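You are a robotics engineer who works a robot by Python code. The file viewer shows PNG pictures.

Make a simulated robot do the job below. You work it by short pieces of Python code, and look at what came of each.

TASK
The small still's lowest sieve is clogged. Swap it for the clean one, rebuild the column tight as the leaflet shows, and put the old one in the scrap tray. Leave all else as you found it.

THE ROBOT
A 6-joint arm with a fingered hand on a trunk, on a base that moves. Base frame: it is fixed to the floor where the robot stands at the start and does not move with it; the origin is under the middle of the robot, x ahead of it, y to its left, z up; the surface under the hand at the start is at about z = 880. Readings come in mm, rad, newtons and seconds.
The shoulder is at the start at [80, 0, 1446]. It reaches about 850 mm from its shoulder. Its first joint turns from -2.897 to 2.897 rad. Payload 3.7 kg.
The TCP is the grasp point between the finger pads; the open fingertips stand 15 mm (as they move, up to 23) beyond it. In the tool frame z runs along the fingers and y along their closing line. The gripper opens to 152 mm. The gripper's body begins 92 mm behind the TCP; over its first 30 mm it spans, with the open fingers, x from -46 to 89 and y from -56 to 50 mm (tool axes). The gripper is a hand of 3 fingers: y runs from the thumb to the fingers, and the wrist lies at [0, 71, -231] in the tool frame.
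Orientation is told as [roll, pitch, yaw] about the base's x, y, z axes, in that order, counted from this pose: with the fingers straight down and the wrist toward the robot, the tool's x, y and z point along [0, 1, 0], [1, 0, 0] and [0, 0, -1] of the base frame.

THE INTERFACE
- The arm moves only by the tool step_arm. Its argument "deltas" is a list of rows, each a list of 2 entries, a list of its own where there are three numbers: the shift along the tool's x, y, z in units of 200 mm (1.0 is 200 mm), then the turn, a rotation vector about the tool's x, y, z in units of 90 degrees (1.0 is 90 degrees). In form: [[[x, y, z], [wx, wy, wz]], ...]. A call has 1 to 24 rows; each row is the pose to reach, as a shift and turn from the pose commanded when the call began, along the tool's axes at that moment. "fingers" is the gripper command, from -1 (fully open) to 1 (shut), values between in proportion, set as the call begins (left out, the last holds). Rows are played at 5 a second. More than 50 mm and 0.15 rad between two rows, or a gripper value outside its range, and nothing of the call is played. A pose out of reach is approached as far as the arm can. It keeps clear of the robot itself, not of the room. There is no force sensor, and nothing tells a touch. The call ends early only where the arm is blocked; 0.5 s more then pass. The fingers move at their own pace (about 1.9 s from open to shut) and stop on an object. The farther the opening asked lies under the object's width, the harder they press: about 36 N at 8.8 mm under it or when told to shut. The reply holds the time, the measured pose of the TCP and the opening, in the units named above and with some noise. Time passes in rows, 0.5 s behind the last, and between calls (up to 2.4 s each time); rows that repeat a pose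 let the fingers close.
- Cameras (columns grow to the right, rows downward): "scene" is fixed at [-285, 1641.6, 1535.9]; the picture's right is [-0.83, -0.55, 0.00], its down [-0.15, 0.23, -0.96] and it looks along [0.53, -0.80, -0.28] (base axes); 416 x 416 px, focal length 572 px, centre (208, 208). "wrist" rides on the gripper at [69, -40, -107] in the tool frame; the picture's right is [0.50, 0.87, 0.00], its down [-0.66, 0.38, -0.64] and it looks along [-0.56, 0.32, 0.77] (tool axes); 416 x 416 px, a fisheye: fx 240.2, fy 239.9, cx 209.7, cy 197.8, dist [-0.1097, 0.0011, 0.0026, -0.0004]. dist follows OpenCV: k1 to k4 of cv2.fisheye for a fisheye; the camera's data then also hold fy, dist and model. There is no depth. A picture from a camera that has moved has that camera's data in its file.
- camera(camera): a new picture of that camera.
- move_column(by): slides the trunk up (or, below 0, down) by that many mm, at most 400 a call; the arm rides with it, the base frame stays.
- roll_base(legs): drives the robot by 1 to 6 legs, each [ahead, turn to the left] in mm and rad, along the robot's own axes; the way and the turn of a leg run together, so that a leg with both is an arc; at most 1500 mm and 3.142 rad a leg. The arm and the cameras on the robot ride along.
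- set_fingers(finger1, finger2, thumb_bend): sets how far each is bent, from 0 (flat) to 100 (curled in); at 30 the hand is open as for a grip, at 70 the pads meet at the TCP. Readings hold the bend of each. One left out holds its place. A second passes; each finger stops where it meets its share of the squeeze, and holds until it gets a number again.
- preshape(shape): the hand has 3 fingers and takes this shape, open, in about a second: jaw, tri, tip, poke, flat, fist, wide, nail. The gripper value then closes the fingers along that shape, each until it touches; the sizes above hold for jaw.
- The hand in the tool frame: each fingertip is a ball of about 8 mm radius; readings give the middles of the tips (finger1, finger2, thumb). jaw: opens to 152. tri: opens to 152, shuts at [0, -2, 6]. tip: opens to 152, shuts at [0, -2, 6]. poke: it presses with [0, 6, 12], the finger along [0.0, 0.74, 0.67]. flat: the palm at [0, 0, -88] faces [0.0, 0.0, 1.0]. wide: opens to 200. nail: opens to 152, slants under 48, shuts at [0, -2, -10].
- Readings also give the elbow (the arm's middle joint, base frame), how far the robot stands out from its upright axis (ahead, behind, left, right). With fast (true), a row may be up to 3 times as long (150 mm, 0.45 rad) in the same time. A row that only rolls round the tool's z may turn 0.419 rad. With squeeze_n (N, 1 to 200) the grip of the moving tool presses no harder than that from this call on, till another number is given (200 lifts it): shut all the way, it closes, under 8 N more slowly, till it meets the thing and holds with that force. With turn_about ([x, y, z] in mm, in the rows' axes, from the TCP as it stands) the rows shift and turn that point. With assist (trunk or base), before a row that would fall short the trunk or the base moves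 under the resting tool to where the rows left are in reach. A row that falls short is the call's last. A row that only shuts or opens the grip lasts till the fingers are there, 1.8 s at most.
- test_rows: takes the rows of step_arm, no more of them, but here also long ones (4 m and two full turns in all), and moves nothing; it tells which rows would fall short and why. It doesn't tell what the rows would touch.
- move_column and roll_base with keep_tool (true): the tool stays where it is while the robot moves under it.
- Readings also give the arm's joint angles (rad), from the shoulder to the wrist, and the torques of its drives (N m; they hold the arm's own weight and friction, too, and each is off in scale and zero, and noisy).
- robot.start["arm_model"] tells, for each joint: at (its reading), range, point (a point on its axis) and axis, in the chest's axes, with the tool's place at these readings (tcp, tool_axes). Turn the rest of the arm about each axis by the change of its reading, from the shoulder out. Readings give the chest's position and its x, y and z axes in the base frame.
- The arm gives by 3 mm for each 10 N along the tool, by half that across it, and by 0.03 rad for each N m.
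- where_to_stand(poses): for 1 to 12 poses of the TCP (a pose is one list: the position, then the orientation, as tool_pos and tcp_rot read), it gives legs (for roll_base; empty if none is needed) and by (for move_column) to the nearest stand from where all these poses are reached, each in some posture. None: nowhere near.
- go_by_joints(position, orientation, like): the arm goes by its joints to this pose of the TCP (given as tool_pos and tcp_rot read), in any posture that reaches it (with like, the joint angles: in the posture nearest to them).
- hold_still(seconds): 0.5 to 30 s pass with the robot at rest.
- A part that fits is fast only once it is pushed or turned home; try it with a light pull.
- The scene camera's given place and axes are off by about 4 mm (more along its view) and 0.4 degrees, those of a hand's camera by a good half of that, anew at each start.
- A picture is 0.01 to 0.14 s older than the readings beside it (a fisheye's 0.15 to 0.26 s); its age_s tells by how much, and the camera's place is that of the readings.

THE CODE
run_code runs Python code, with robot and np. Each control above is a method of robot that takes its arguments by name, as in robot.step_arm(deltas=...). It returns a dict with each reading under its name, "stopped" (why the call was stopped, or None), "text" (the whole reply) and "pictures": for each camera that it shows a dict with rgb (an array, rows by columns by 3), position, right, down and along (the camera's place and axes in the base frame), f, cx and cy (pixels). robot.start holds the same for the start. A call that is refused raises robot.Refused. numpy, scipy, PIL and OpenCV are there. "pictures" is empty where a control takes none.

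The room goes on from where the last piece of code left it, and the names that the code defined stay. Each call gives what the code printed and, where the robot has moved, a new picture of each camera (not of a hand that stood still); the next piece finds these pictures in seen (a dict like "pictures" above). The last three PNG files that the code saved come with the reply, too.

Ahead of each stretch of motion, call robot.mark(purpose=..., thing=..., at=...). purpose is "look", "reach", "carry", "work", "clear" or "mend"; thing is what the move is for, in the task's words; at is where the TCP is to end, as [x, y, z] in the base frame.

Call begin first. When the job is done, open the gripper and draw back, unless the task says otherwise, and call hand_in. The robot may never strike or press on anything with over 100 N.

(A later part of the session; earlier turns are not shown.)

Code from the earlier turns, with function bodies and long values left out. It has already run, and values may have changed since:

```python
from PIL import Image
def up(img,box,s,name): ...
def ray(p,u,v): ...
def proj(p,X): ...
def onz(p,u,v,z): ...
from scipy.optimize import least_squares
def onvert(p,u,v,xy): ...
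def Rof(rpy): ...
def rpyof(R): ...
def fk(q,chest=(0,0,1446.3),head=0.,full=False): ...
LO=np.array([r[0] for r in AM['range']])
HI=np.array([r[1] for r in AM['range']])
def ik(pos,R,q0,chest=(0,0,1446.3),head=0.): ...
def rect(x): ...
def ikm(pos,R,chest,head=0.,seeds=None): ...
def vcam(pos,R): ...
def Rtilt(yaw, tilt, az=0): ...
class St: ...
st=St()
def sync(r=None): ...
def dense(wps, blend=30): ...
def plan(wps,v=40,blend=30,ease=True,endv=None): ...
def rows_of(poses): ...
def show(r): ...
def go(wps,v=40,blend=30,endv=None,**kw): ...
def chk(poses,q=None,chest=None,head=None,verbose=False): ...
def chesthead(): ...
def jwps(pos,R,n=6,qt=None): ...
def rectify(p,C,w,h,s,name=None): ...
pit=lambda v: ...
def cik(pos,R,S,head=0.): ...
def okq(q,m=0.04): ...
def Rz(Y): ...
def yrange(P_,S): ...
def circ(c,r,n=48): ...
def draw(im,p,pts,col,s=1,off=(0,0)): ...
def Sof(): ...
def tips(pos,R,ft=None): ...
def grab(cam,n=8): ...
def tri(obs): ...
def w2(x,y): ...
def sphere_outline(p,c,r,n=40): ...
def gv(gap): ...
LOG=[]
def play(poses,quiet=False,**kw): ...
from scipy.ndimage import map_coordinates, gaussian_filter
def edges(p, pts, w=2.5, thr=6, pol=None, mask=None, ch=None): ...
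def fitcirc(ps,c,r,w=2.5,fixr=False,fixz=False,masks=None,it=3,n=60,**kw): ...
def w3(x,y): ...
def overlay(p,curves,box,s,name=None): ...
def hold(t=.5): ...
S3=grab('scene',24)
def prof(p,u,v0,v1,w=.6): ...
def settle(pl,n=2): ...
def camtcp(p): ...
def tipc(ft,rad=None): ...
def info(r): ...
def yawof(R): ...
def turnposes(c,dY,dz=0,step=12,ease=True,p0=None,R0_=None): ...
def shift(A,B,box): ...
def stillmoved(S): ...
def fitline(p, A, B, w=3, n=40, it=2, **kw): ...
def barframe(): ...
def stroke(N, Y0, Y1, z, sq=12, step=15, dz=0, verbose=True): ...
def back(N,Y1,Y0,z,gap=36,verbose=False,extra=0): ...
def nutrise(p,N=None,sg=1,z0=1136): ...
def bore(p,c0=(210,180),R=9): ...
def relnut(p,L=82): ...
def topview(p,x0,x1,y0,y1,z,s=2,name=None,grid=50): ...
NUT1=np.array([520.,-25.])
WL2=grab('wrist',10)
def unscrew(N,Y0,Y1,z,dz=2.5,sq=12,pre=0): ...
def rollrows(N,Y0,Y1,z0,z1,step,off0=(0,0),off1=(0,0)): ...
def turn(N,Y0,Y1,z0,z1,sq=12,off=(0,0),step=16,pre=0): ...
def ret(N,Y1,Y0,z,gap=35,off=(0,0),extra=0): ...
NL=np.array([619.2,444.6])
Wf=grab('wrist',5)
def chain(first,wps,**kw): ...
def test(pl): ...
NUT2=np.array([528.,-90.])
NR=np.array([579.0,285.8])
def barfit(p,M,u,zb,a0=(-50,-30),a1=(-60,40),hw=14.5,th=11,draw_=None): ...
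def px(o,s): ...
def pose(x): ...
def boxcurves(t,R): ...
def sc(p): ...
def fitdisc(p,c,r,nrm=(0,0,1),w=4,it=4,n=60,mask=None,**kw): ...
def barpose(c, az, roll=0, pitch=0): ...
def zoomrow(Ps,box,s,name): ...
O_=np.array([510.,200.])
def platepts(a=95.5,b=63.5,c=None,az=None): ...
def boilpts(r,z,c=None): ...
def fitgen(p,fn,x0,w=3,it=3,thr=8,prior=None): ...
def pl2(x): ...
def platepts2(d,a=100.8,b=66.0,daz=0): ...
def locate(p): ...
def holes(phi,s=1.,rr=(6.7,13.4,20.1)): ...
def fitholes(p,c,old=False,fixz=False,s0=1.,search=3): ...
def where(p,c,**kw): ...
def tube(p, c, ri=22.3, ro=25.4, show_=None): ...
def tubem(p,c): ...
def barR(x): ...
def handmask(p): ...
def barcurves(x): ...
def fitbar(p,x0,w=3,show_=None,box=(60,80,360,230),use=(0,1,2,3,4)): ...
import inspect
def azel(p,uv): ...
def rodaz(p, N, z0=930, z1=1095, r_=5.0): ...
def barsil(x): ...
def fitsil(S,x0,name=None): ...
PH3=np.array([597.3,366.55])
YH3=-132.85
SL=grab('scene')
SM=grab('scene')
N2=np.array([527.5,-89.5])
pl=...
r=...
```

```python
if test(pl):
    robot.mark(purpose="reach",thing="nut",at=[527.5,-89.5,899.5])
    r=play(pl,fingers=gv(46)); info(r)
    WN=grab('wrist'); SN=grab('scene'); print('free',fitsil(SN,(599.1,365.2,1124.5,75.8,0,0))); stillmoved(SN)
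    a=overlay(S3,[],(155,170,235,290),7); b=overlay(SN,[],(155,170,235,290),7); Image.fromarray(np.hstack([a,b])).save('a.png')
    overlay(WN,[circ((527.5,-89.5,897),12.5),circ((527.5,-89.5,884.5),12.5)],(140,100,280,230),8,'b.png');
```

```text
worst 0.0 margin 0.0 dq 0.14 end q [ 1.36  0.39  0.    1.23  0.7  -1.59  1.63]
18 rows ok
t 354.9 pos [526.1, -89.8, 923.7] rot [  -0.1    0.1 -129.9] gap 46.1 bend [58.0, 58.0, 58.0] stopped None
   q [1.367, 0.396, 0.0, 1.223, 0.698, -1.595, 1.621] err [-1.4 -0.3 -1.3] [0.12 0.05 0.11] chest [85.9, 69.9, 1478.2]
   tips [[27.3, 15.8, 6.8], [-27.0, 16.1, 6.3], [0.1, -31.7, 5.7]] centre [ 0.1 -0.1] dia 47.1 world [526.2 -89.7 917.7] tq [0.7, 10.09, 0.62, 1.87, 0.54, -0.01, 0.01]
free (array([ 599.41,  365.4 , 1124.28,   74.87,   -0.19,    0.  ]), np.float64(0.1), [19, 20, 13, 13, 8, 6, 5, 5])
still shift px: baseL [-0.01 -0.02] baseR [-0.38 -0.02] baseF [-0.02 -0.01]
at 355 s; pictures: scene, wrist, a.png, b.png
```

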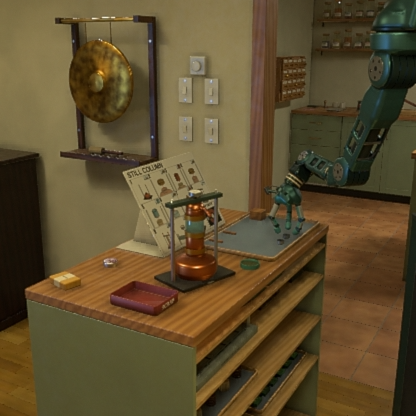

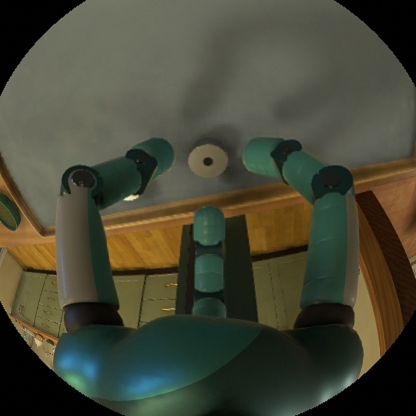

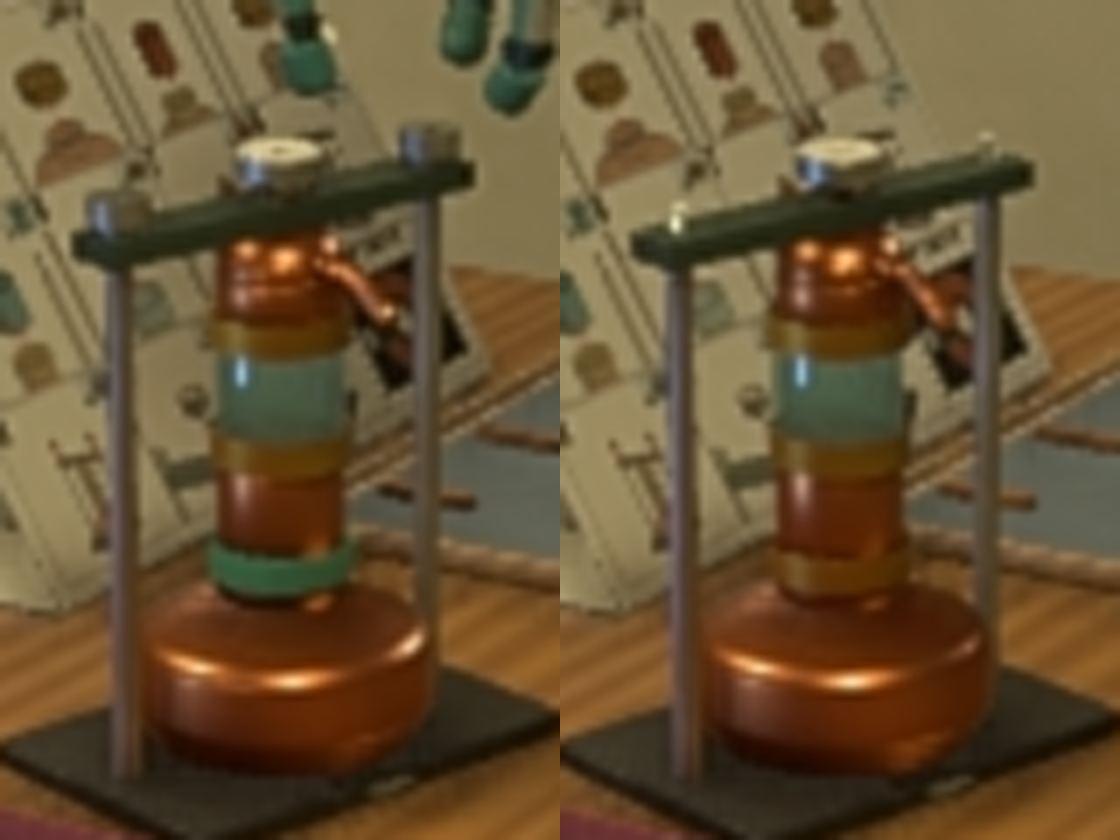

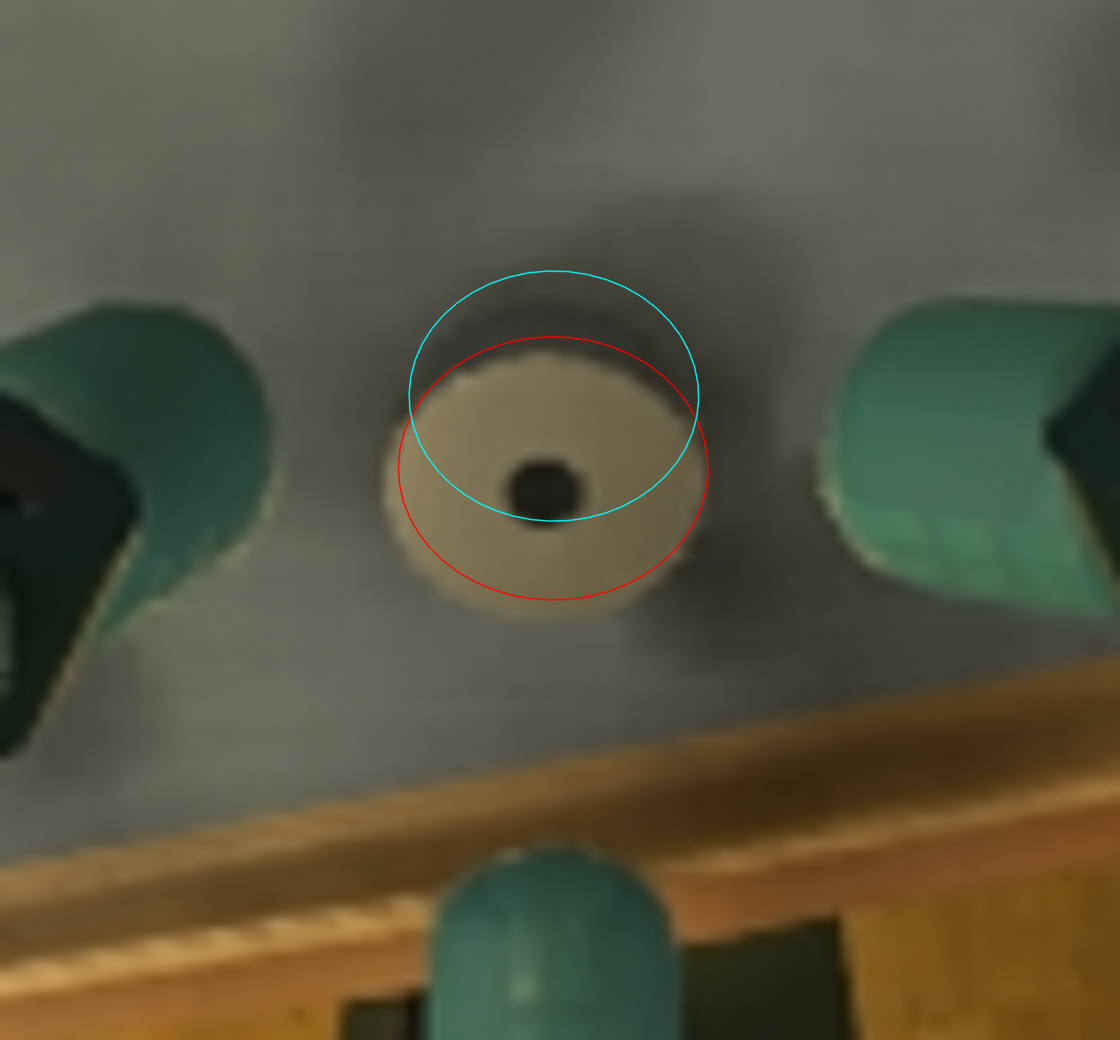

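```python
for z in (897,900):
    print(fitcirc([WN],(*onz(WN,207.6,160.8,z)[:2],z),12.8,fixz=True))
N2=np.array([526.8,-88.9])
pl=settle(plan([(np.r_[N2,900.3],Rz(-130))],v=12),0)
r=play(pl,fingers=gv(38)); info(r)
if abs(r['tool_pos'][2]-900)<2.5:
    r=play([(np.r_[N2,900.3],Rz(-130))]*4,fingers=1,squeeze_n=12); info(r)
    WO=grab('wrist'); overlay(WO,[],(150,110,270,230),8,'b.png'); print(bore(WO,(209,183)))
```

```text
(array([525.752, -88.476, 897.   ,  12.809]), 0.11, 60)
(array([527.553, -88.816, 900.   ,  12.527]), 0.11, 60)
t 356.0 pos [526.6, -87.5, 900.0] rot [  -0.1    0.2 -129.9] gap 38.5 bend [61.0, 61.0, 60.0] stopped None
   q [1.365, 0.407, 0.0, 1.117, 0.7, -1.52, 1.56] err [-0.2  1.4 -0.3] [ 0.21 -0.02  0.11] chest [85.6, 70.0, 1478.3]
   tips [[21.7, 12.4, 4.4], [-22.5, 13.6, 6.7], [-0.2, -26.5, 6.5]] centre [-0.8 -0.6] dia 35.9 world [526.4 -86.6 894. ] tq [1.18, 9.23, 0.26, 1.17, 0.29, 0.22, -0.04]
t 357.3 pos [526.9, -87.1, 900.4] rot [   0.     0.2 -129.9] gap 19.9 bend [64.0, 66.0, 65.0] stopped None
   q [1.365, 0.405, 0.0, 1.122, 0.702, -1.52, 1.562] err [0.1 1.8 0.1] [ 0.13 -0.11  0.11] chest [85.6, 70.1, 1478.2]
   tips [[17.5, 10.6, 6.3], [-15.4, 8.1, 6.9], [-0.4, -18.0, 5.9]] centre [1.7 0.6] dia 21.4 world [527.9 -88.6 894.4] tq [1.2, 9.53, -0.18, 0.81, 0.22, 0.02, 0.0]
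(np.float64(209.48028060421754), np.float64(181.8142982681578))
at 357 s; pictures: scene, wrist, b.png
```

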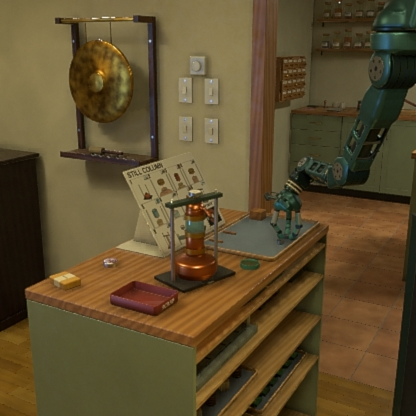

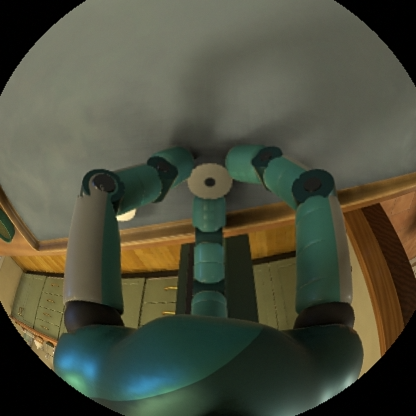

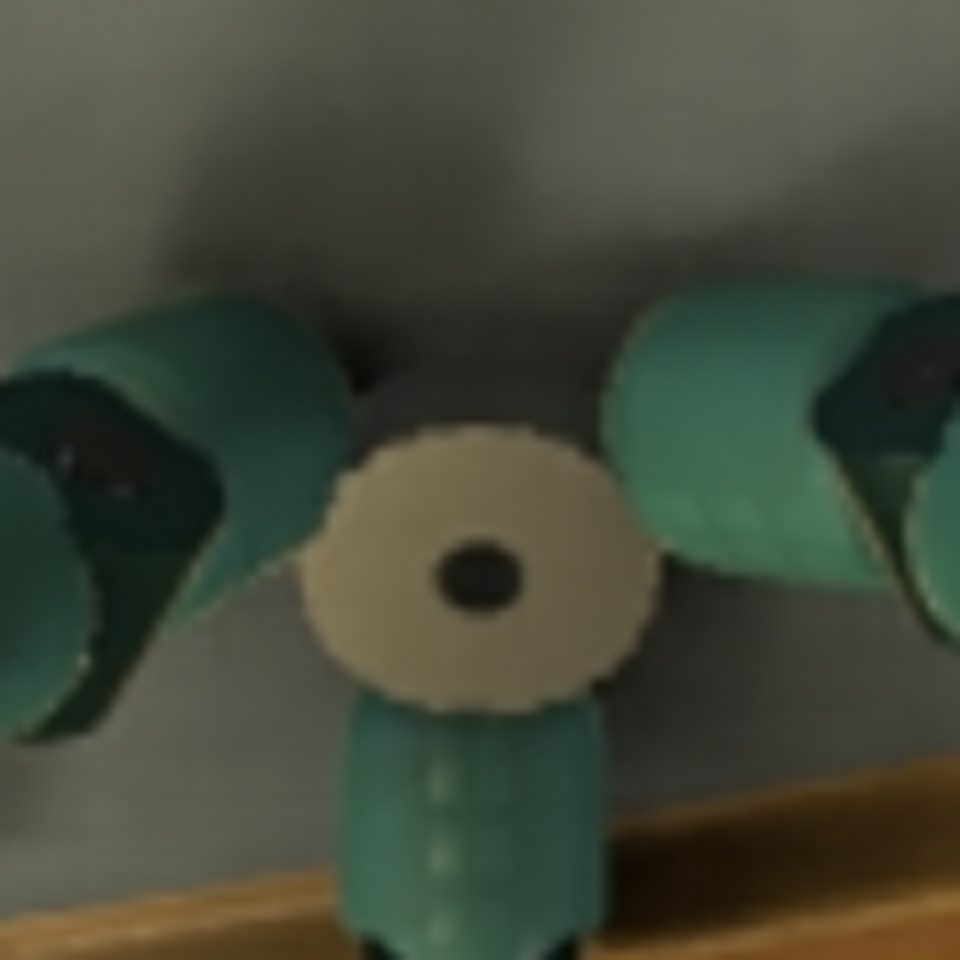

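```python
NLa=np.array(NL,float)
pl=settle(plan([(np.r_[N2,985],Rz(-130)),((560,170,1190),Rz(-100)),((603,380,1192),Rz(-55)),(np.r_[NLa,1190],Rz(-43)),(np.r_[NLa,1180],Rz(-43))],v=42,blend=45),2)
if test(pl):
    robot.mark(purpose="carry",thing="nut",at=[619.2,444.6,1146])
    r=play(pl,fingers=1,squeeze_n=12); info(r)
    WP=grab('wrist'); SP=grab('scene'); print(bore(WP,(209,182)),locate(WP))
    overlay(WP,[circ(np.r_[NLa,1134.5],2.8),circ(np.r_[NLa,1124.5],3.5)],(150,100,270,220),8,'a.png'); overlay(SP,[],(150,160,220,215),14,'b.png')
```

```text
worst 45.6 margin 0.0 dq 0.31 end q [ 0.21  1.18  0.    0.63  0.72 -1.97  1.47]
would fall short: row 7, 8, 9, 10, 11, 12, 13, 14, 15, 16, 17, 18, 19, 20, 21, 22 (row 7: joint 5 at its end (1 is at the shoulder); short by 20.0 mm and 0.035 rad; another posture of the arm reaches the last pose; with assist the robot looks for a place from which the rows are in reach)
fingertips at the last pose, as now bent (base frame): [[638.0, 451.0, 1173.0], [615.0, 429.0, 1173.0], [606.0, 457.0, 1173.0]]
22 NOT OK
at 357 s; pictures: scene, wrist
```

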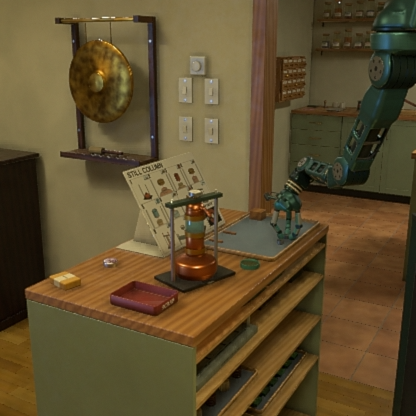

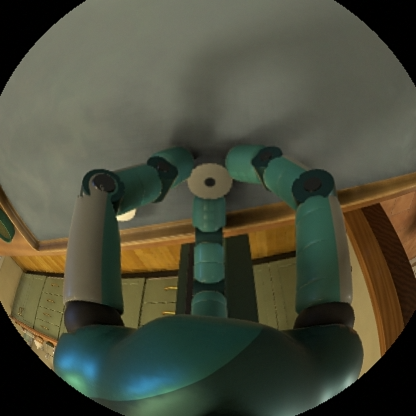

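```python
S_,hd=Sof(); print(S_,LO,HI)
for P_ in ((526.8,-88.9,985),(560,50,1090),(560,170,1190),(580,170,1180),(640,170,1175),(603,380,1192),(640,340,1178),(619.2,444.6,1190),(619.2,444.6,1180),(619.2,444.6,1170),(619.2,444.6,1160),(619.2,444.6,1150),(619.2,444.6,1143)):
    print(P_,yrange(np.array(P_),S_))
```

```text
[ 147.104  121.26  1478.2  ] [-2.862 -1.152  0.     0.035 -2.862 -2.007 -3.002] [2.862 2.164 0.    2.566 2.862 0.96  3.002]
(526.8, -88.9, 985) (-199, -109, 92)
(560, 50, 1090) (-178, -122, 58)
(560, 170, 1190) None
(580, 170, 1180) (-156, -142, 16)
(640, 170, 1175) (-160, -112, 50)
(603, 380, 1192) (-136, -80, 58)
(640, 340, 1178) (-142, -78, 66)
(619.2, 444.6, 1190) (-134, -50, 86)
(619.2, 444.6, 1180) (-134, -46, 90)
(619.2, 444.6, 1170) (-134, -36, 100)
(619.2, 444.6, 1160) (-134, -38, 98)
(619.2, 444.6, 1150) (-134, -38, 98)
(619.2, 444.6, 1143) (-134, -40, 96)
at 357 s; pictures: none, as the robot has not moved
```

```python
pl=settle(plan([(np.r_[N2+[4,4],965],Rz(-130)),((615,60,1115),Rz(-135)),((642,210,1178),Rz(-126)),((638,375,1180),Rz(-82)),(np.r_[NLa,1177],Rz(-49))],v=42,blend=55),2)
if test(pl):
    robot.mark(purpose="carry",thing="nut",at=[619.2,444.6,1146])
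    r=play(pl,fingers=1,squeeze_n=12); info(r)
    WP=grab('wrist'); SP=grab('scene'); print(bore(WP,(209,182)))
    overlay(WP,[circ(np.r_[NLa,1134.5],2.8),circ(np.r_[NLa,1124.5],3.5)],(150,100,270,220),8,'a.png'); overlay(SP,[],(150,160,220,215),14,'b.png')
```

```text
worst 0.0 margin 0.06 dq 0.13 end q [ 0.21  1.13  0.    0.73  0.74 -1.94  1.59]
26 rows ok
t 363.6 pos [619.0, 444.3, 1175.1] rot [  0.1  -0.1 -49.2] gap 18.9 bend [64.0, 66.0, 65.0] stopped None
   q [0.215, 1.133, 0.0, 0.735, 0.737, -1.946, 1.59] err [-0.2 -0.3 -1.9] [-0.01 -0.08 -0.16] chest [85.9, 70.2, 1478.2]
   tips [[15.8, 9.7, 5.6], [-15.5, 9.1, 6.0], [-0.7, -18.1, 6.7]] centre [0.3 0.1] dia 20.4 world [ 619.3  444.4 1169.1] tq [0.58, 17.24, 0.36, 1.54, 0.52, -0.04, 0.07]
(np.float64(210.2278655696983), np.float64(180.31409983295123))
at 364 s; pictures: scene, wrist, a.png, b.png
```

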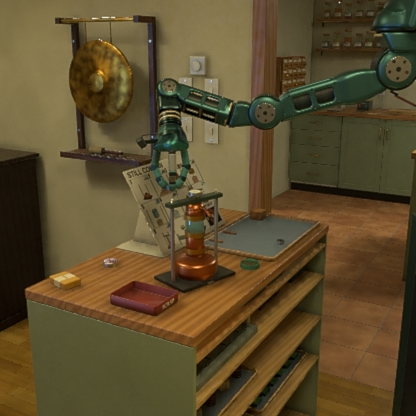

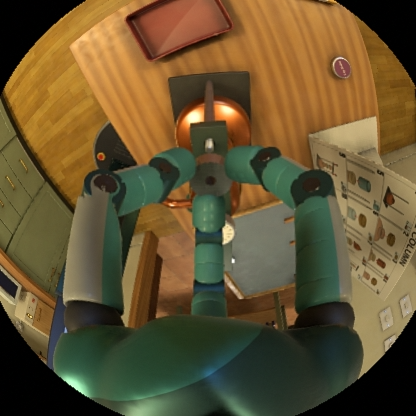

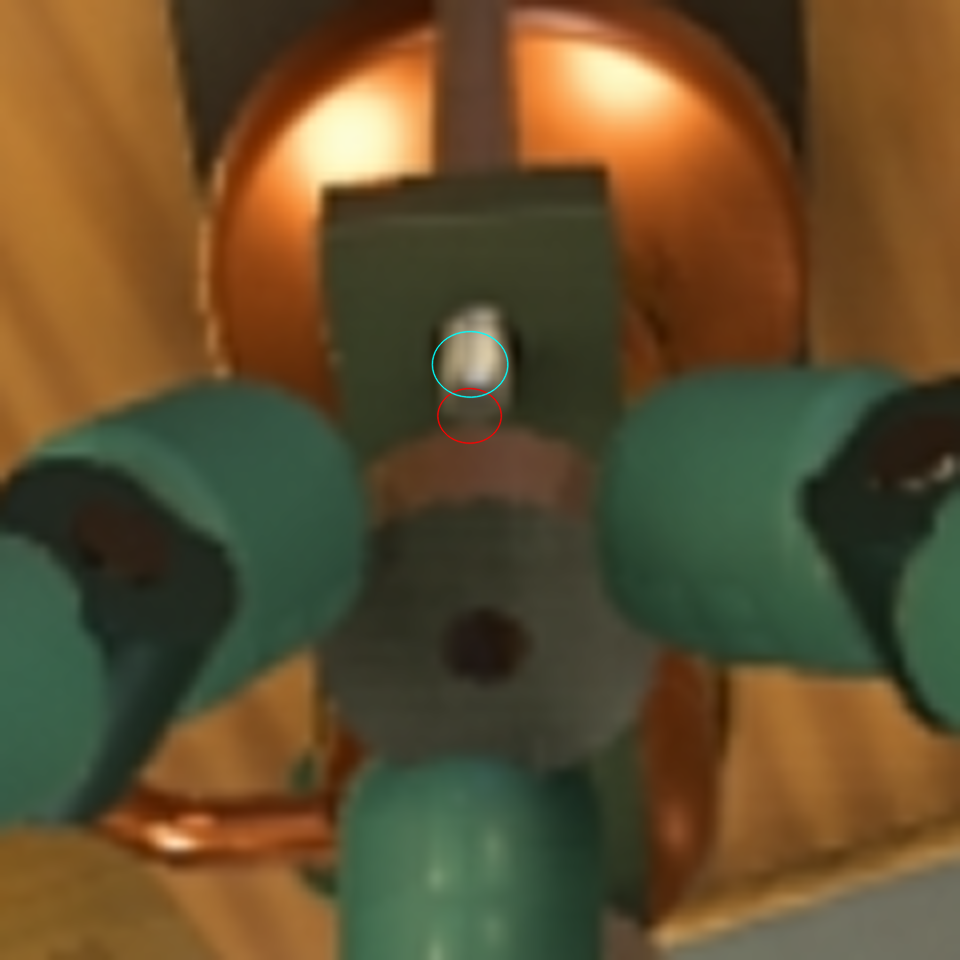

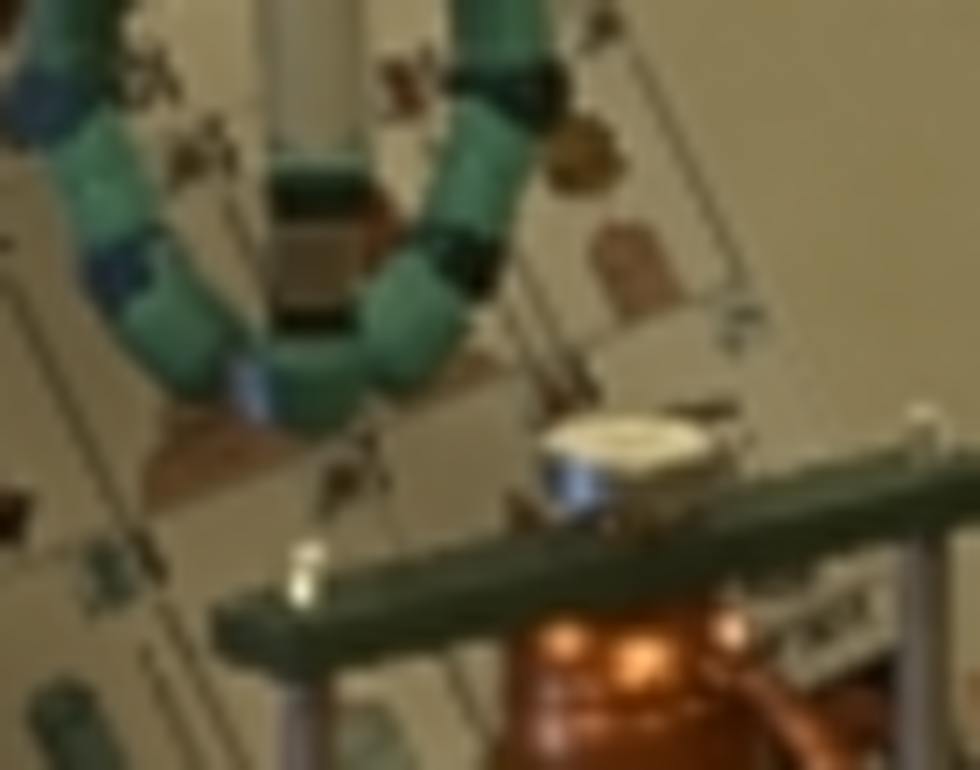

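```python
for k,v in list(globals().items()):
    if isinstance(v,dict) and 'rgb' in v and v.get('model')=='fisheye':
        p,R=camtcp(v); print(k,p.round(1),round(yawof(R),1),'f64' in v)
print('hole',onz(WP,209.1,142.9,1124.5).round(2))
x,e,k=fitcirc([WP],(*onz(WP,210.2,180.3,1173)[:2],1173),12.5,fixr=True,thr=3); print(x,e,k)
for z in (1175,1173,1171): print(z,onz(WP,210.2,180.3,z).round(2))
print(camtcp(WP)[0],WP['position'])
```

```text
W0 [538.    9.7 921.7] -0.1 True
Wp [538.    9.7 921.7] -0.1 False
W1 [ 759.5   90.9 1113.9] 66.3 True
W1b [ 759.2   90.8 1147.9] 66.3 True
W2 [ 664.4  320.6 1199.7] -119.3 True
W3 [ 578.   288.8 1168.5] -135.1 True
W3b [ 577.9  288.9 1168.5] -135.0 True
W4 [ 577.2  287.3 1140.8] -135.0 True
W5 [ 576.5  287.6 1137.4] -135.0 True
W6 [ 575.   289.5 1137.1] -135.1 True
W6b [ 574.7  289.8 1136.8] -135.1 True
W7 [ 572.9  286.7 1137. ] -110.8 True
W8 [ 575.2  281.6 1139.2] -53.9 True
W9 [ 576.   286.5 1137.6] -134.0 True
Wa [ 575.3  283.1 1136.8] -46.8 True
W10 [ 574.7  288.8 1138.1] -137.3 True
Wb [ 578.5  284.8 1139.8] -46.6 True
W11 [ 579.   285.8 1139.7] -137.2 True
Wc [ 578.5  284.8 1139.8] -46.6 True
W12 [ 578.7  285.8 1138.9] -137.0 True
Wd [ 579.   286.4 1145.5] -46.8 True
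W13 [ 579.   286.4 1145.5] -46.8 True
Wn [527.9 -89.5 900.3] -129.6 True
Wn2 [520.9 -25.1 900. ] -111.8 True
Wn3 [519.  -24.8 924.7] -111.7 True
WL [ 621.1  442.  1179.4] -126.1 True
WL2 [ 613.9  444.5 1141.6] -132.9 True
We [ 617.1  443.7 1139.9] -36.7 True
Wf [ 618.4  445.4 1144.9] -41.5 True
Wn4 [527.8 -89.3 924. ] -129.7 True
WB [ 604.3  351.1 1160. ] -134.0 True
WB1 [ 604.1  353.  1124.3] -134.0 True
WB2 [ 605.6  351.6 1125.2] -134.0 True
WB3 [ 605.2  351.2 1152.5] -134.0 True
WB4 [ 614.1  345.8 1208.4] -132.3 True
WB5 [654.7 181.8 941.8] -150.3 True
WB6 [654.9 183.2 931.2] -150.3 True
WU [652.5 181.4 985.9] -150.2 True
WC [ 601.2  367.  1106.8] -134.3 True
WC1 [ 597.7  366.3 1028. ] -134.3 True
WC2 [ 599.4  364.5 1028.9] -134.2 True
WC3 [ 599.   365.1 1045.8] -134.3 True
WA [613.1 -75.8 901.5] -147.8 True
WA2 [613.9 -74.5 985.9] -147.9 True
WK [ 596.4  366.2 1141.3] -133.1 True
WK1 [ 599.6  364.4 1008.4] -134.2 True
WK2 [ 599.8  364.6 1008.4] -134.2 True
WK3 [ 598.7  364.  1038.6] -134.2 True
WK4 [ 600.8  364.  1074.5] -134.1 True
WK5 [616.1  27.2 928.5] -113.8 True
WK6 [614.9  28.  968.5] -113.8 True
WO [528.9 -88.1 901.2] -129.8 True
WO1 [600.9 365.3 978.1] -134.2 True
WO2 [600.3 365.5 977.4] -134.2 True
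WO3 [ 599.3  366.5 1022.1] -134.3 True
WO4 [510.8 200.8 894.1] -127.9 True
WO5 [510.4 200.1 936.2] -128.0 True
WS [529.   72.3 925.3] -128.0 True
WS2 [528.2  71.5 899.9] -127.9 True
WS3 [599.1 364.4 995.8] -134.2 True
WS4 [597.3 367.  988.1] -134.3 True
WS5 [598.9 365.7 978.4] -134.2 True
WS6 [598.6 366.1 977.1] -134.3 True
WS7 [ 598.3  364.7 1011. ] -134.4 True
WK7 [614.8  29.6 918. ] -114.1 True
WK8 [615.4  28.8 919.8] -114.2 True
WK9 [ 599.7  365.3 1019.4] -134.2 True
WK10 [ 600.9  366.8 1003.8] -134.4 True
WK11 [ 599.7  364.6 1048.6] -134.4 True
WA3 [611.5 -74.1 900.7] -147.8 True
WA4 [611.6 -74.1 900.2] -147.9 True
WA5 [ 598.6  367.2 1042.6] -134.0 True
WA6 [ 599.7  365.8 1027.1] -134.0 True
WC4 [ 598.6  366.7 1107.3] -134.0 True
WU2 [649.  201.  972.1] -151.7 True
WU3 [647.3 199.7 950.6] -151.5 True
WU4 [648.5 200.3 960.2] -151.8 True
WH [ 599.   365.9 1202.8] -134.1 True
WI [ 597.2  366.9 1171.2] -133.0 True
WJ [ 597.8  366.4 1160.8] -132.9 True
WM [ 597.3  365.9 1140.6] -133.0 True
WN [526.9 -90.3 923.3] -129.8 True
WP [ 621.2  446.7 1176.1] -49.1 True
hole [ 620.4   446.14 1124.5 ]
[ 621.286  446.532 1172.947   12.5  ] 0.22 45
1175 [ 621.79  448.04 1175.  ]
1173 [ 621.32  446.67 1173.  ]
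1171 [ 620.85  445.3  1171.  ]
[ 621.193  446.682 1176.085] [ 647.2  522.2 1283. ]
at 364 s; pictures: none, as the robot has not moved
```

```python
T_=NLa+[-.5,-.2]
pl=settle(plan([(np.r_[T_,1153.5],Rz(-43))],v=10),1)
r=play(pl,fingers=1,squeeze_n=12); info(r)
WQ=grab('wrist'); SQ=grab('scene'); print(bore(WQ,(210,180)),bore(Wf,(210,180)))
def barend(p,z=1124.3):
    # bar sides and end edge near the far stud -> hole centre in this camera's frame
    x=np.r_[NLa+(camtcp(p)[0][:2]-p['r']['tool_pos'][:2]),75.8]; hm=handmask(p)
    def cs(x):
        a=np.radians(x[2]); u_=np.array([np.cos(a),np.sin(a),0]); n_=np.array([np.sin(a),-np.cos(a),0]); c=np.r_[x[:2],z]
        return [c+np.linspace(12.6*u_-11*n_,12.6*u_+11*n_,16),c+np.linspace(12.6*u_-11*n_,12.6*u_+11*n_,16)-[0,0,11.5],c+np.linspace(13.5*n_+11.5*u_,13.5*n_+2*u_,8),c+np.linspace(-13.5*n_+11.5*u_,-13.5*n_+2*u_,8)]
    for k in range(4):
        E=[]
        for c in cs(x):
            uv=proj(p,c).round().astype(int); E.append(edges(p,c,3.5 if k==0 else 1.6,thr=3,mask=hm[uv[:,1],uv[:,0]]==0))
        s=least_squares(lambda y:np.r_[np.concatenate([((proj(p,c[e[0]])-e[1])*e[2]).sum(1) for c,e in zip(cs(y),E)]),(y[2]-75.8)*.3],x,loss='cauchy',f_scale=.25); x=s.x
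    return x,np.median(np.abs(s.fun)).round(2),[len(e[0]) for e in E],cs(x)
ims=[]
for p in (Wf,WQ):
    x,e,k,cs=barend(p); uv=bore(p,(210,180)); tz=camtcp(p)[0][2]
    nx,ne,nk=fitcirc([p],(*onz(p,*uv,tz-3)[:2],tz-3),12.5,fixr=True,thr=3)
    print('hole',x.round(2),e,k,'nut',nx.round(2),ne,'nut(z=tcp-3)',onz(p,*uv,tz-3).round(2),'d',(onz(p,*uv,tz-3)[:2]-x[:2]).round(2),(nx[:2]-x[:2]).round(2))
    ims.append(overlay(p,cs+[circ(nx[:3],12.5)],(170,120,250,210),8))
Image.fromarray(np.hstack(ims)).save('a.png'); overlay(SQ,[],(150,170,220,215),14,'b.png');
```

```text
t 365.5 pos [617.7, 445.1, 1153.0] rot [ -0.2   0.  -42.9] gap 18.7 bend [64.0, 65.0, 65.0] stopped None
   q [0.209, 1.164, 0.0, 0.572, 0.698, -1.918, 1.417] err [-1.   0.7 -0.5] [-0.17  0.16  0.14] chest [85.9, 70.1, 1478.2]
   tips [[15.7, 9.2, 6.2], [-15.5, 9.1, 6.0], [-0.7, -18.1, 6.7]] centre [ 0.1 -0. ] dia 20.2 world [ 617.8  445.2 1147. ] tq [0.31, 18.07, -0.11, 1.39, 0.48, 0.02, 0.03]
(np.float64(210.02077895981836), np.float64(180.48213658243827)) (np.float64(208.60589026332713), np.float64(183.17937576837912))
hole [617.7  445.66  77.99] 0.1 [16, 14, 0, 1] nut [ 617.38  444.49 1143.45   12.5 ] 0.2 nut(z=tcp-3) [ 617.21  443.65 1141.91] d [-0.49 -2.01] [-0.32 -1.17]
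hole [618.74 445.54  74.39] 0.28 [16, 16, 3, 5] nut [ 618.3   444.74 1149.23   12.5 ] 0.2 nut(z=tcp-3) [ 618.35  445.13 1149.56] d [-0.39 -0.42] [-0.44 -0.8 ]
at 365 s; pictures: scene, wrist, a.png, b.png
```

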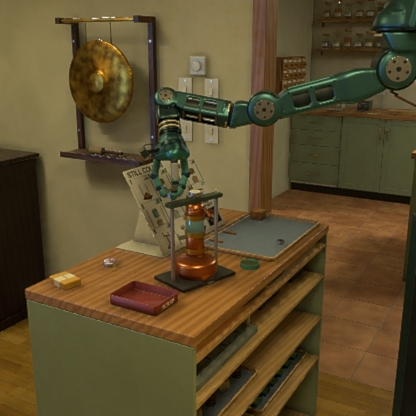

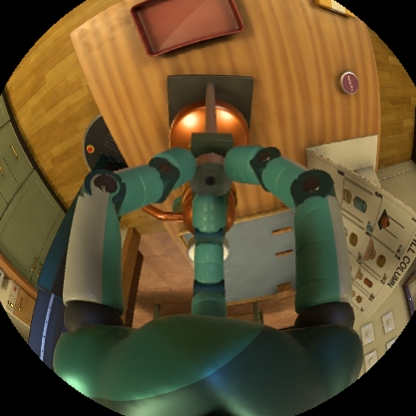

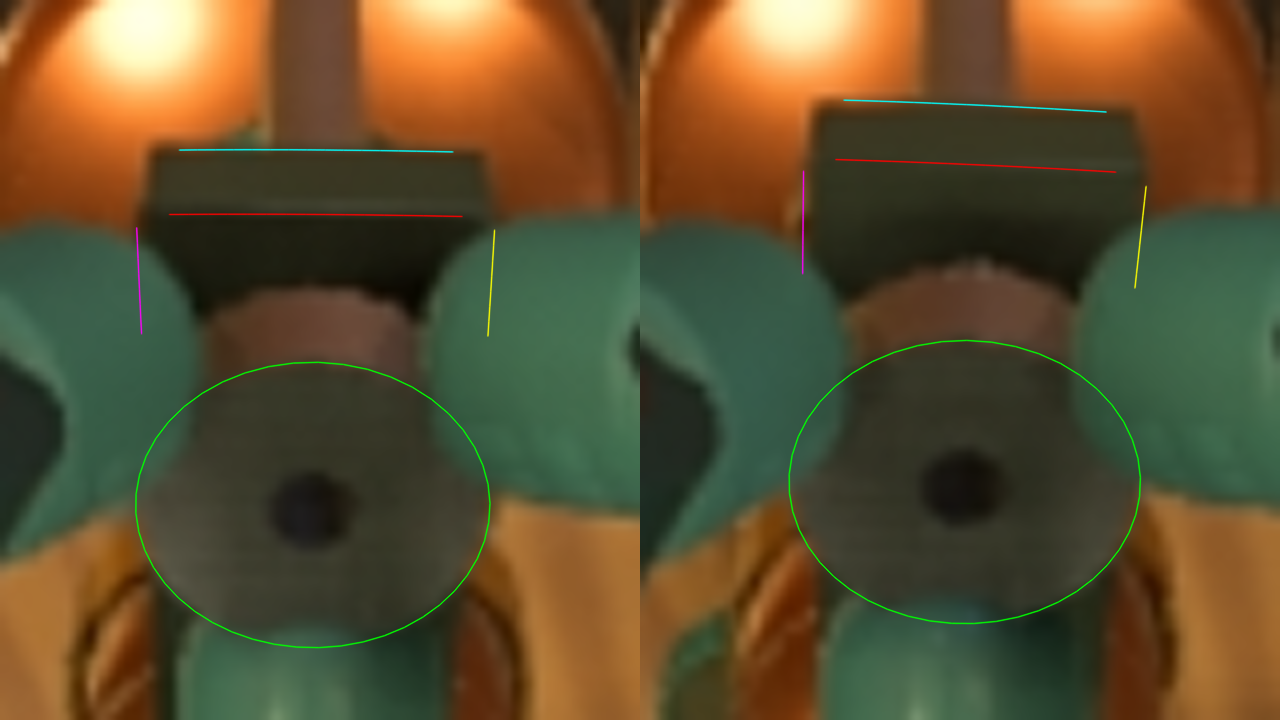

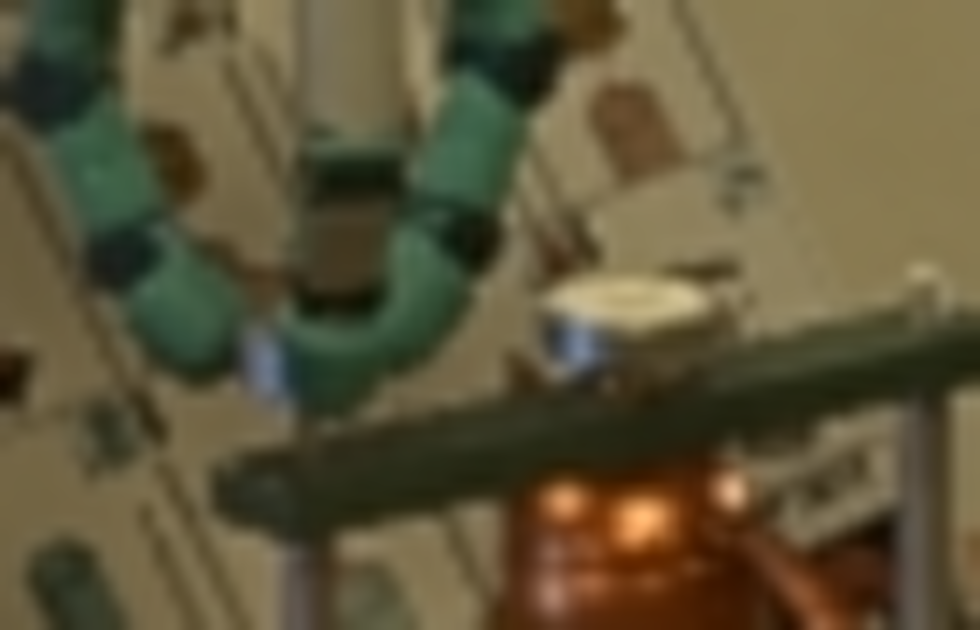

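```python
T_=NLa+[-.3,-.2]
r=play([(np.r_[T_,z],Rz(-43)) for z in (1151.5,1149.5,1147.5,1145.5,1144,1142.5,1142.5)],fingers=1,squeeze_n=12); info(r)
WR=grab('wrist'); SR=grab('scene')
def nutoff(p,show=None):
    x,e,k,cs=barend(p); uv=bore(p,(210,180)); tz=camtcp(p)[0][2]
    nx,ne,nk=fitcirc([p],(*onz(p,*uv,tz-3)[:2],tz-3),12.5,fixr=True,thr=3)
    print('hole',x.round(2),e,'bore',np.round(uv,1),'nut',nx.round(2),ne,'d',(nx[:2]-x[:2]).round(2))
    return overlay(p,cs+[circ(nx[:3],12.5)],(170,120,250,210),8,show)
Image.fromarray(np.hstack([nutoff(Wf),nutoff(WR)])).save('a.png'); overlay(SR,[],(150,170,220,215),14,'b.png');
```

```text
t 367.4 pos [620.0, 443.7, 1144.8] rot [ -0.2   0.  -42.7] gap 18.7 bend [65.0, 65.0, 65.0] stopped None
   q [0.211, 1.166, 0.0, 0.534, 0.691, -1.89, 1.389] err [ 1.1 -0.7  2.3] [-0.13  0.12  0.26] chest [85.0, 71.1, 1476.4]
   tips [[15.7, 9.2, 6.2], [-15.5, 9.1, 6.0], [-0.7, -18.1, 6.7]] centre [ 0.1 -0. ] dia 20.2 world [ 620.1  443.8 1138.8] tq [0.59, 16.82, 0.35, 1.03, 0.35, 0.0, -0.03]
hole [617.7  445.66  77.99] 0.1 bore [208.6 183.2] nut [ 617.38  444.49 1143.45   12.5 ] 0.2 d [-0.32 -1.17]
hole [619.6  446.98  75.47] 0.2 bore [210.3 180.9] nut [ 619.32  444.66 1140.07   12.5 ] 0.17 d [-0.28 -2.32]
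at 367 s; pictures: scene, wrist, a.png, b.png
```

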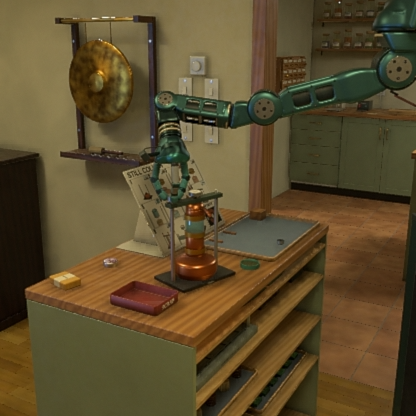

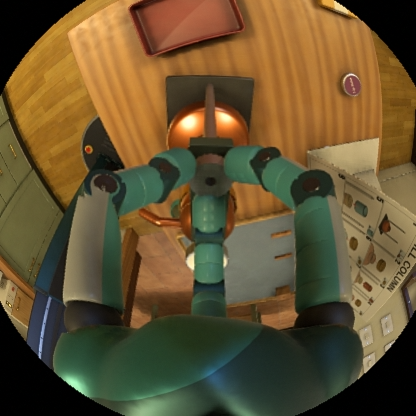

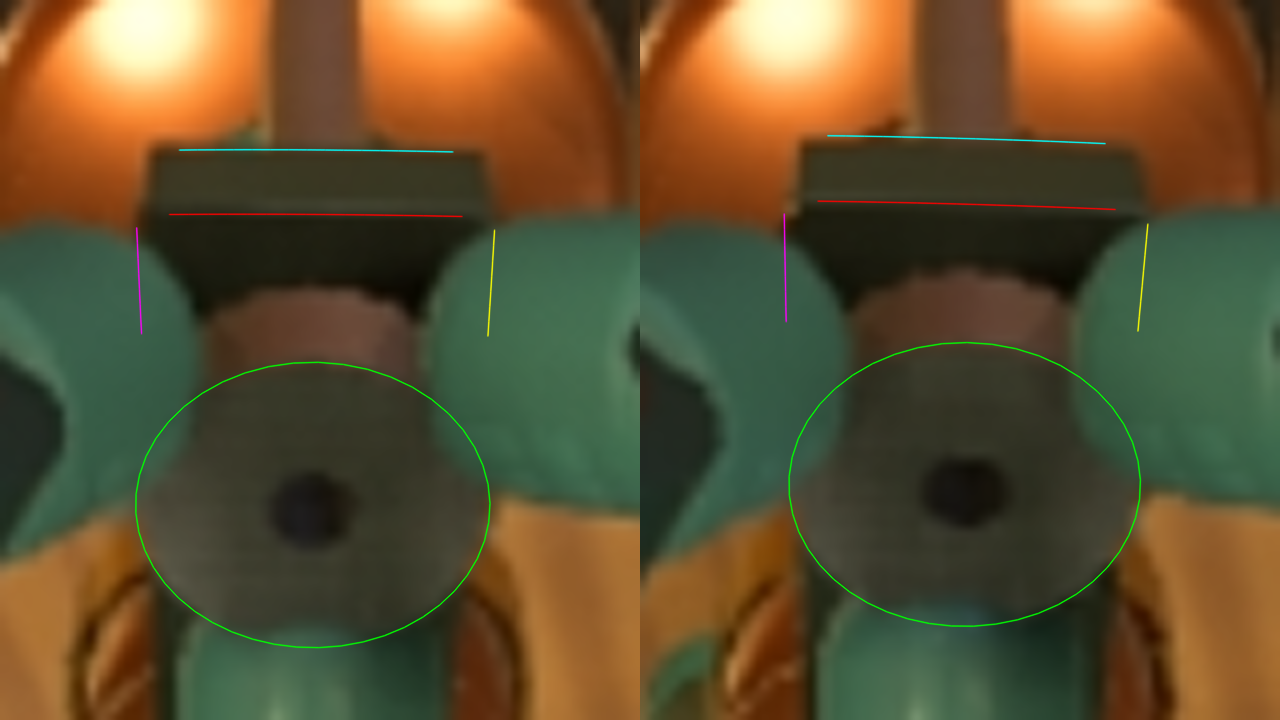

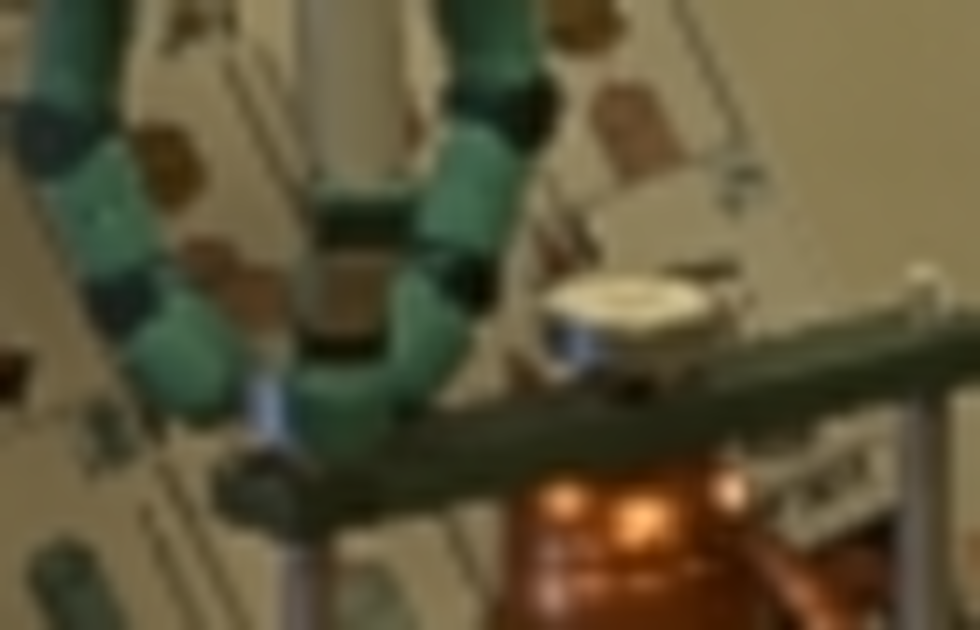

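```python
print('tight reference',relnut(WL2))
robot.mark(purpose="work",thing="nut (screw onto the far stud)",at=[619.2,444.6,1140])
YA,YB=-42,-133
r=play(rollrows(T_,-43,YB,1142.5,1141.8,16,off1=NLa-T_),quiet=True,fingers=1,squeeze_n=12); info(r); print('err',(np.array(r['tool_pos'])-st.pos).round(1),r['tcp_rot'])
H=[]; p=grab('wrist',4); H.append(relnut(p)); print(H[-1]); tot=90
for k in range(3):
    z=1143.3-tot/360
    ret(NLa,YB,YA,z)
    r,e=turn(NLa,YA,YB,z,z-1.3); tot+=91
    p=grab('wrist',4); H.append(relnut(p)); print(tot,H[-1])
a=overlay(WL2,[],(170,130,350,230),6); b=overlay(p,[],(170,130,350,230),6); Image.fromarray(np.vstack([a,b])).save('a.png')
```

```text
tight reference (np.float64(1.1227451829167876), array([206.4, 174.7]), 0.05)
   tips [[15.7, 9.2, 6.2], [-15.5, 9.1, 6.0], [-0.2, -16.9, 6.0]] centre [0.1 0.8] dia 19.4 world [ 619.4  444.7 1136.4] tq [0.75, 14.89, 0.14, 1.47, -0.19, 1.04, -0.06]
err [0.7 0.7 0.6] [-0.005, 0.002, -2.32]
(np.float64(107.20647186378585), array([210.2, 181.4]), 0.17)
t 374.2 z 1143.2 err [0.5 0.2 1.5] yawerr -0.04 c [0.3 0.7] dia 20.1 tq [0.89, 14.43, 0.45, 1.33, -0.04, -0.17, 0.03] q4 1.375
181 (np.float64(59.92088488062609), array([209.7, 184.2]), 0.33)
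t 378.7 z 1141.9 err [-0.4  0.3  0.4] yawerr -0.1 c [-0.2  0.6] dia 19.9 tq [-0.46, 14.61, 0.51, 1.76, 0.59, 1.03, 0.26] q4 1.375
272 (np.float64(-5.423204167864469), array([209.2, 184. ]), 0.35)
t 383.1 z 1140.4 err [ 1.   0.9 -0.8] yawerr 0.07 c [ 0.1 -0.5] dia 20.3 tq [-0.89, 15.42, -0.29, 1.91, 0.58, 1.05, 0.18] q4 1.368
363 (np.float64(-2.855981567707204), array([209.4, 184.1]), 0.05)
at 383 s; pictures: scene, wrist, a.png
```

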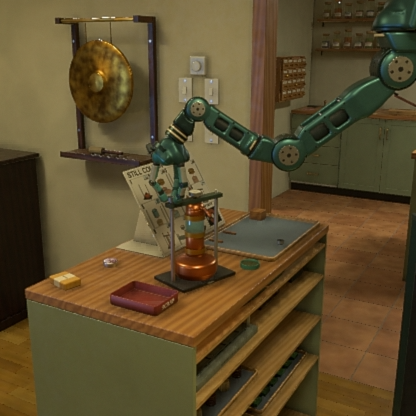

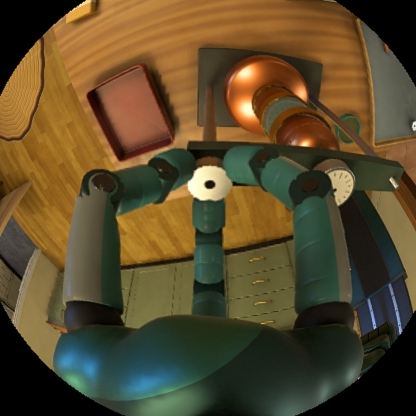

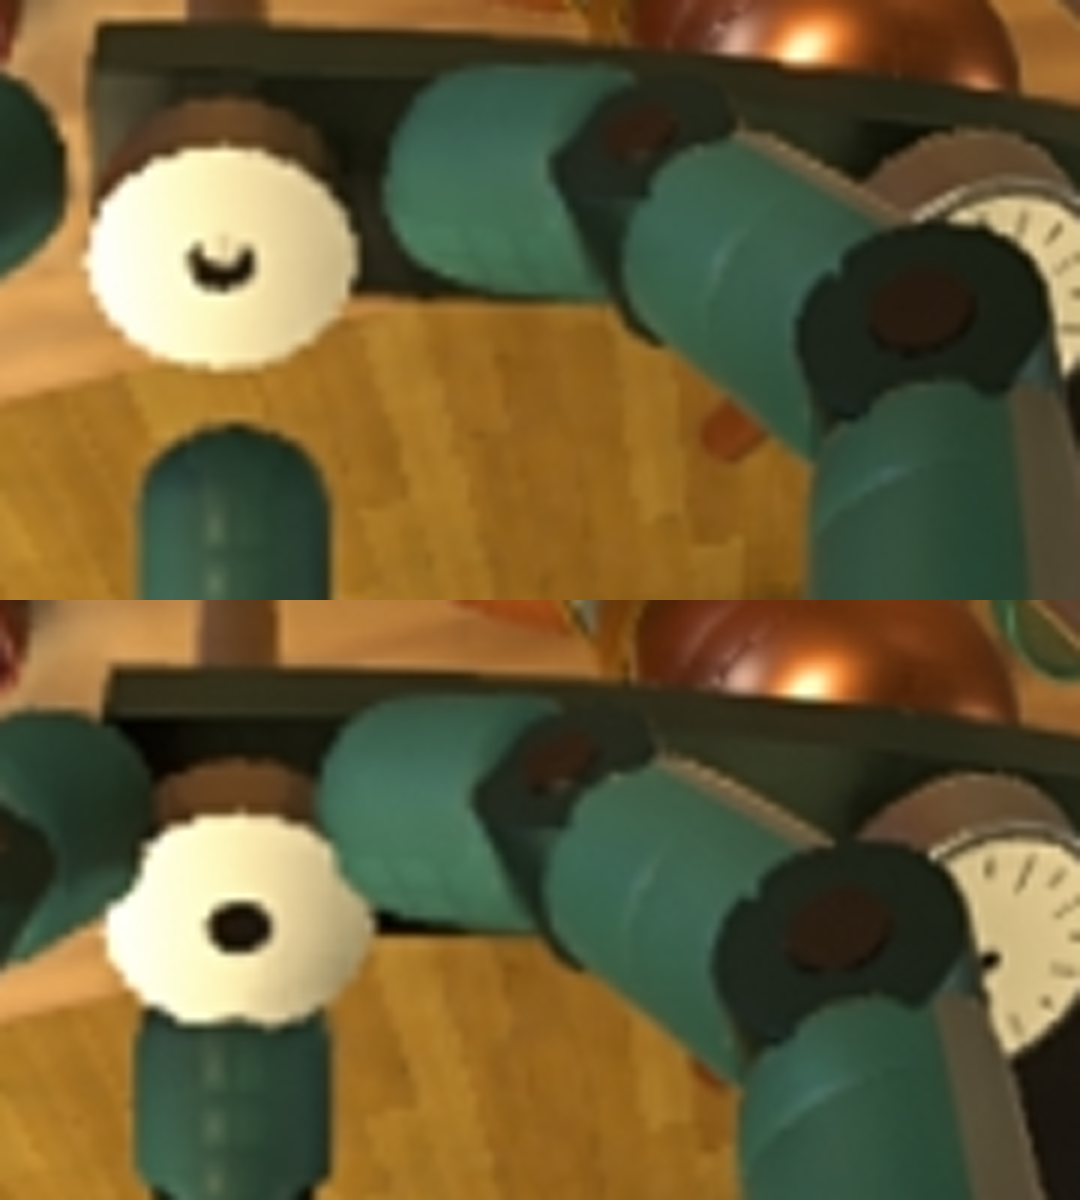

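```python
def nuth(p,N=None,show=None,sg=1):
    # height of the nut's top over the bar's top, from the nut's top rim and the bar's long edges (view at yaw ~ -135)
    N=NLa if N is None else np.array(N,float); tcp=camtcp(p)[0]; dz=tcp[2]-p['r']['tool_pos'][2] if 'r' in p else 0; zb=1124.3
    hm=handmask(p); x=np.r_[N,75.8]
    def cs(x):
        a=np.radians(x[2]); u_=np.array([np.cos(a),np.sin(a),0])*sg; n_=np.array([np.sin(a),-np.cos(a),0]); c=np.r_[x[:2],zb]
        return [c+np.linspace(13.7*n_+11*u_,13.7*n_-45*u_,40)-[0,0,11.5],c+np.linspace(13.7*n_+11*u_,13.7*n_-14*u_,20)]
    a0=np.radians(75.8); n0=np.array([np.sin(a0),-np.cos(a0)])
    y=np.zeros(2); fx=lambda y:np.r_[N+y[0]*n0,75.8+y[1]]
    for k in range(4):
        E=[edges(p,c,4 if k==0 else 1.6,thr=4) for c in cs(fx(y))[:1]]
        s=least_squares(lambda y:np.concatenate([((proj(p,c[e[0]])-e[1])*e[2]).sum(1) for c,e in zip(cs(fx(y)),E)]),y,loss='cauchy',f_scale=.25); y=s.x
    x=fx(y); a=np.radians(x[2]); u_=np.array([np.cos(a),np.sin(a)])
    g=gaussian_filter(p['f64'].mean(2),1); sub=g[150:210,185:235]; m=sub>.5*(np.percentile(sub,95)+np.percentile(sub,30)); yy,xx=np.nonzero(m); uv=np.array([xx.mean()+185,yy.mean()+150])
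    cen=lambda w:np.r_[x[:2]+w[0]*u_,zb+w[1]]
    w=least_squares(lambda w:proj(p,cen(w))-uv,[0,14.]).x
    for k in range(4):
        C=circ(cen(w),12.55,80); q=proj(p,C).round().astype(int); E=edges(p,C,3 if k==0 else 1.6,thr=8)
        s2=least_squares(lambda w:((proj(p,circ(cen(w),12.55,80)[E[0]])-E[1])*E[2]).sum(1),w,loss='cauchy',f_scale=.2); w=s2.x
    if show: overlay(p,cs(x)+[circ(cen(w),12.55,80)],(170,125,290,215),8,show)
    return round(w[1],2),round(float(np.median(np.abs(s.fun))),2),round(float(np.median(np.abs(s2.fun))),2)
print('tight',nuth(WL2,show='a.png')); print('now',nuth(p,show='b.png'))
for nm in ('W4','W5','W6b','W9','W10','W11','W12'): print(nm,nuth(globals()[nm],NR,sg=-1))
P4=p
```

```text
tight (np.float64(13.36), 0.21, 0.12)
now (np.float64(15.84), 0.1, 0.19)
W4 (np.float64(12.42), 0.18, 0.3)
W5 (np.float64(13.05), 0.19, 0.19)
W6b (np.float64(12.64), 0.09, 0.15)
W9 (np.float64(12.01), 0.19, 0.17)
W10 (np.float64(12.81), 0.11, 0.11)
W11 (np.float64(13.27), 0.19, 0.11)
W12 (np.float64(13.07), 0.19, 0.2)
at 383 s; pictures: a.png, b.png
```

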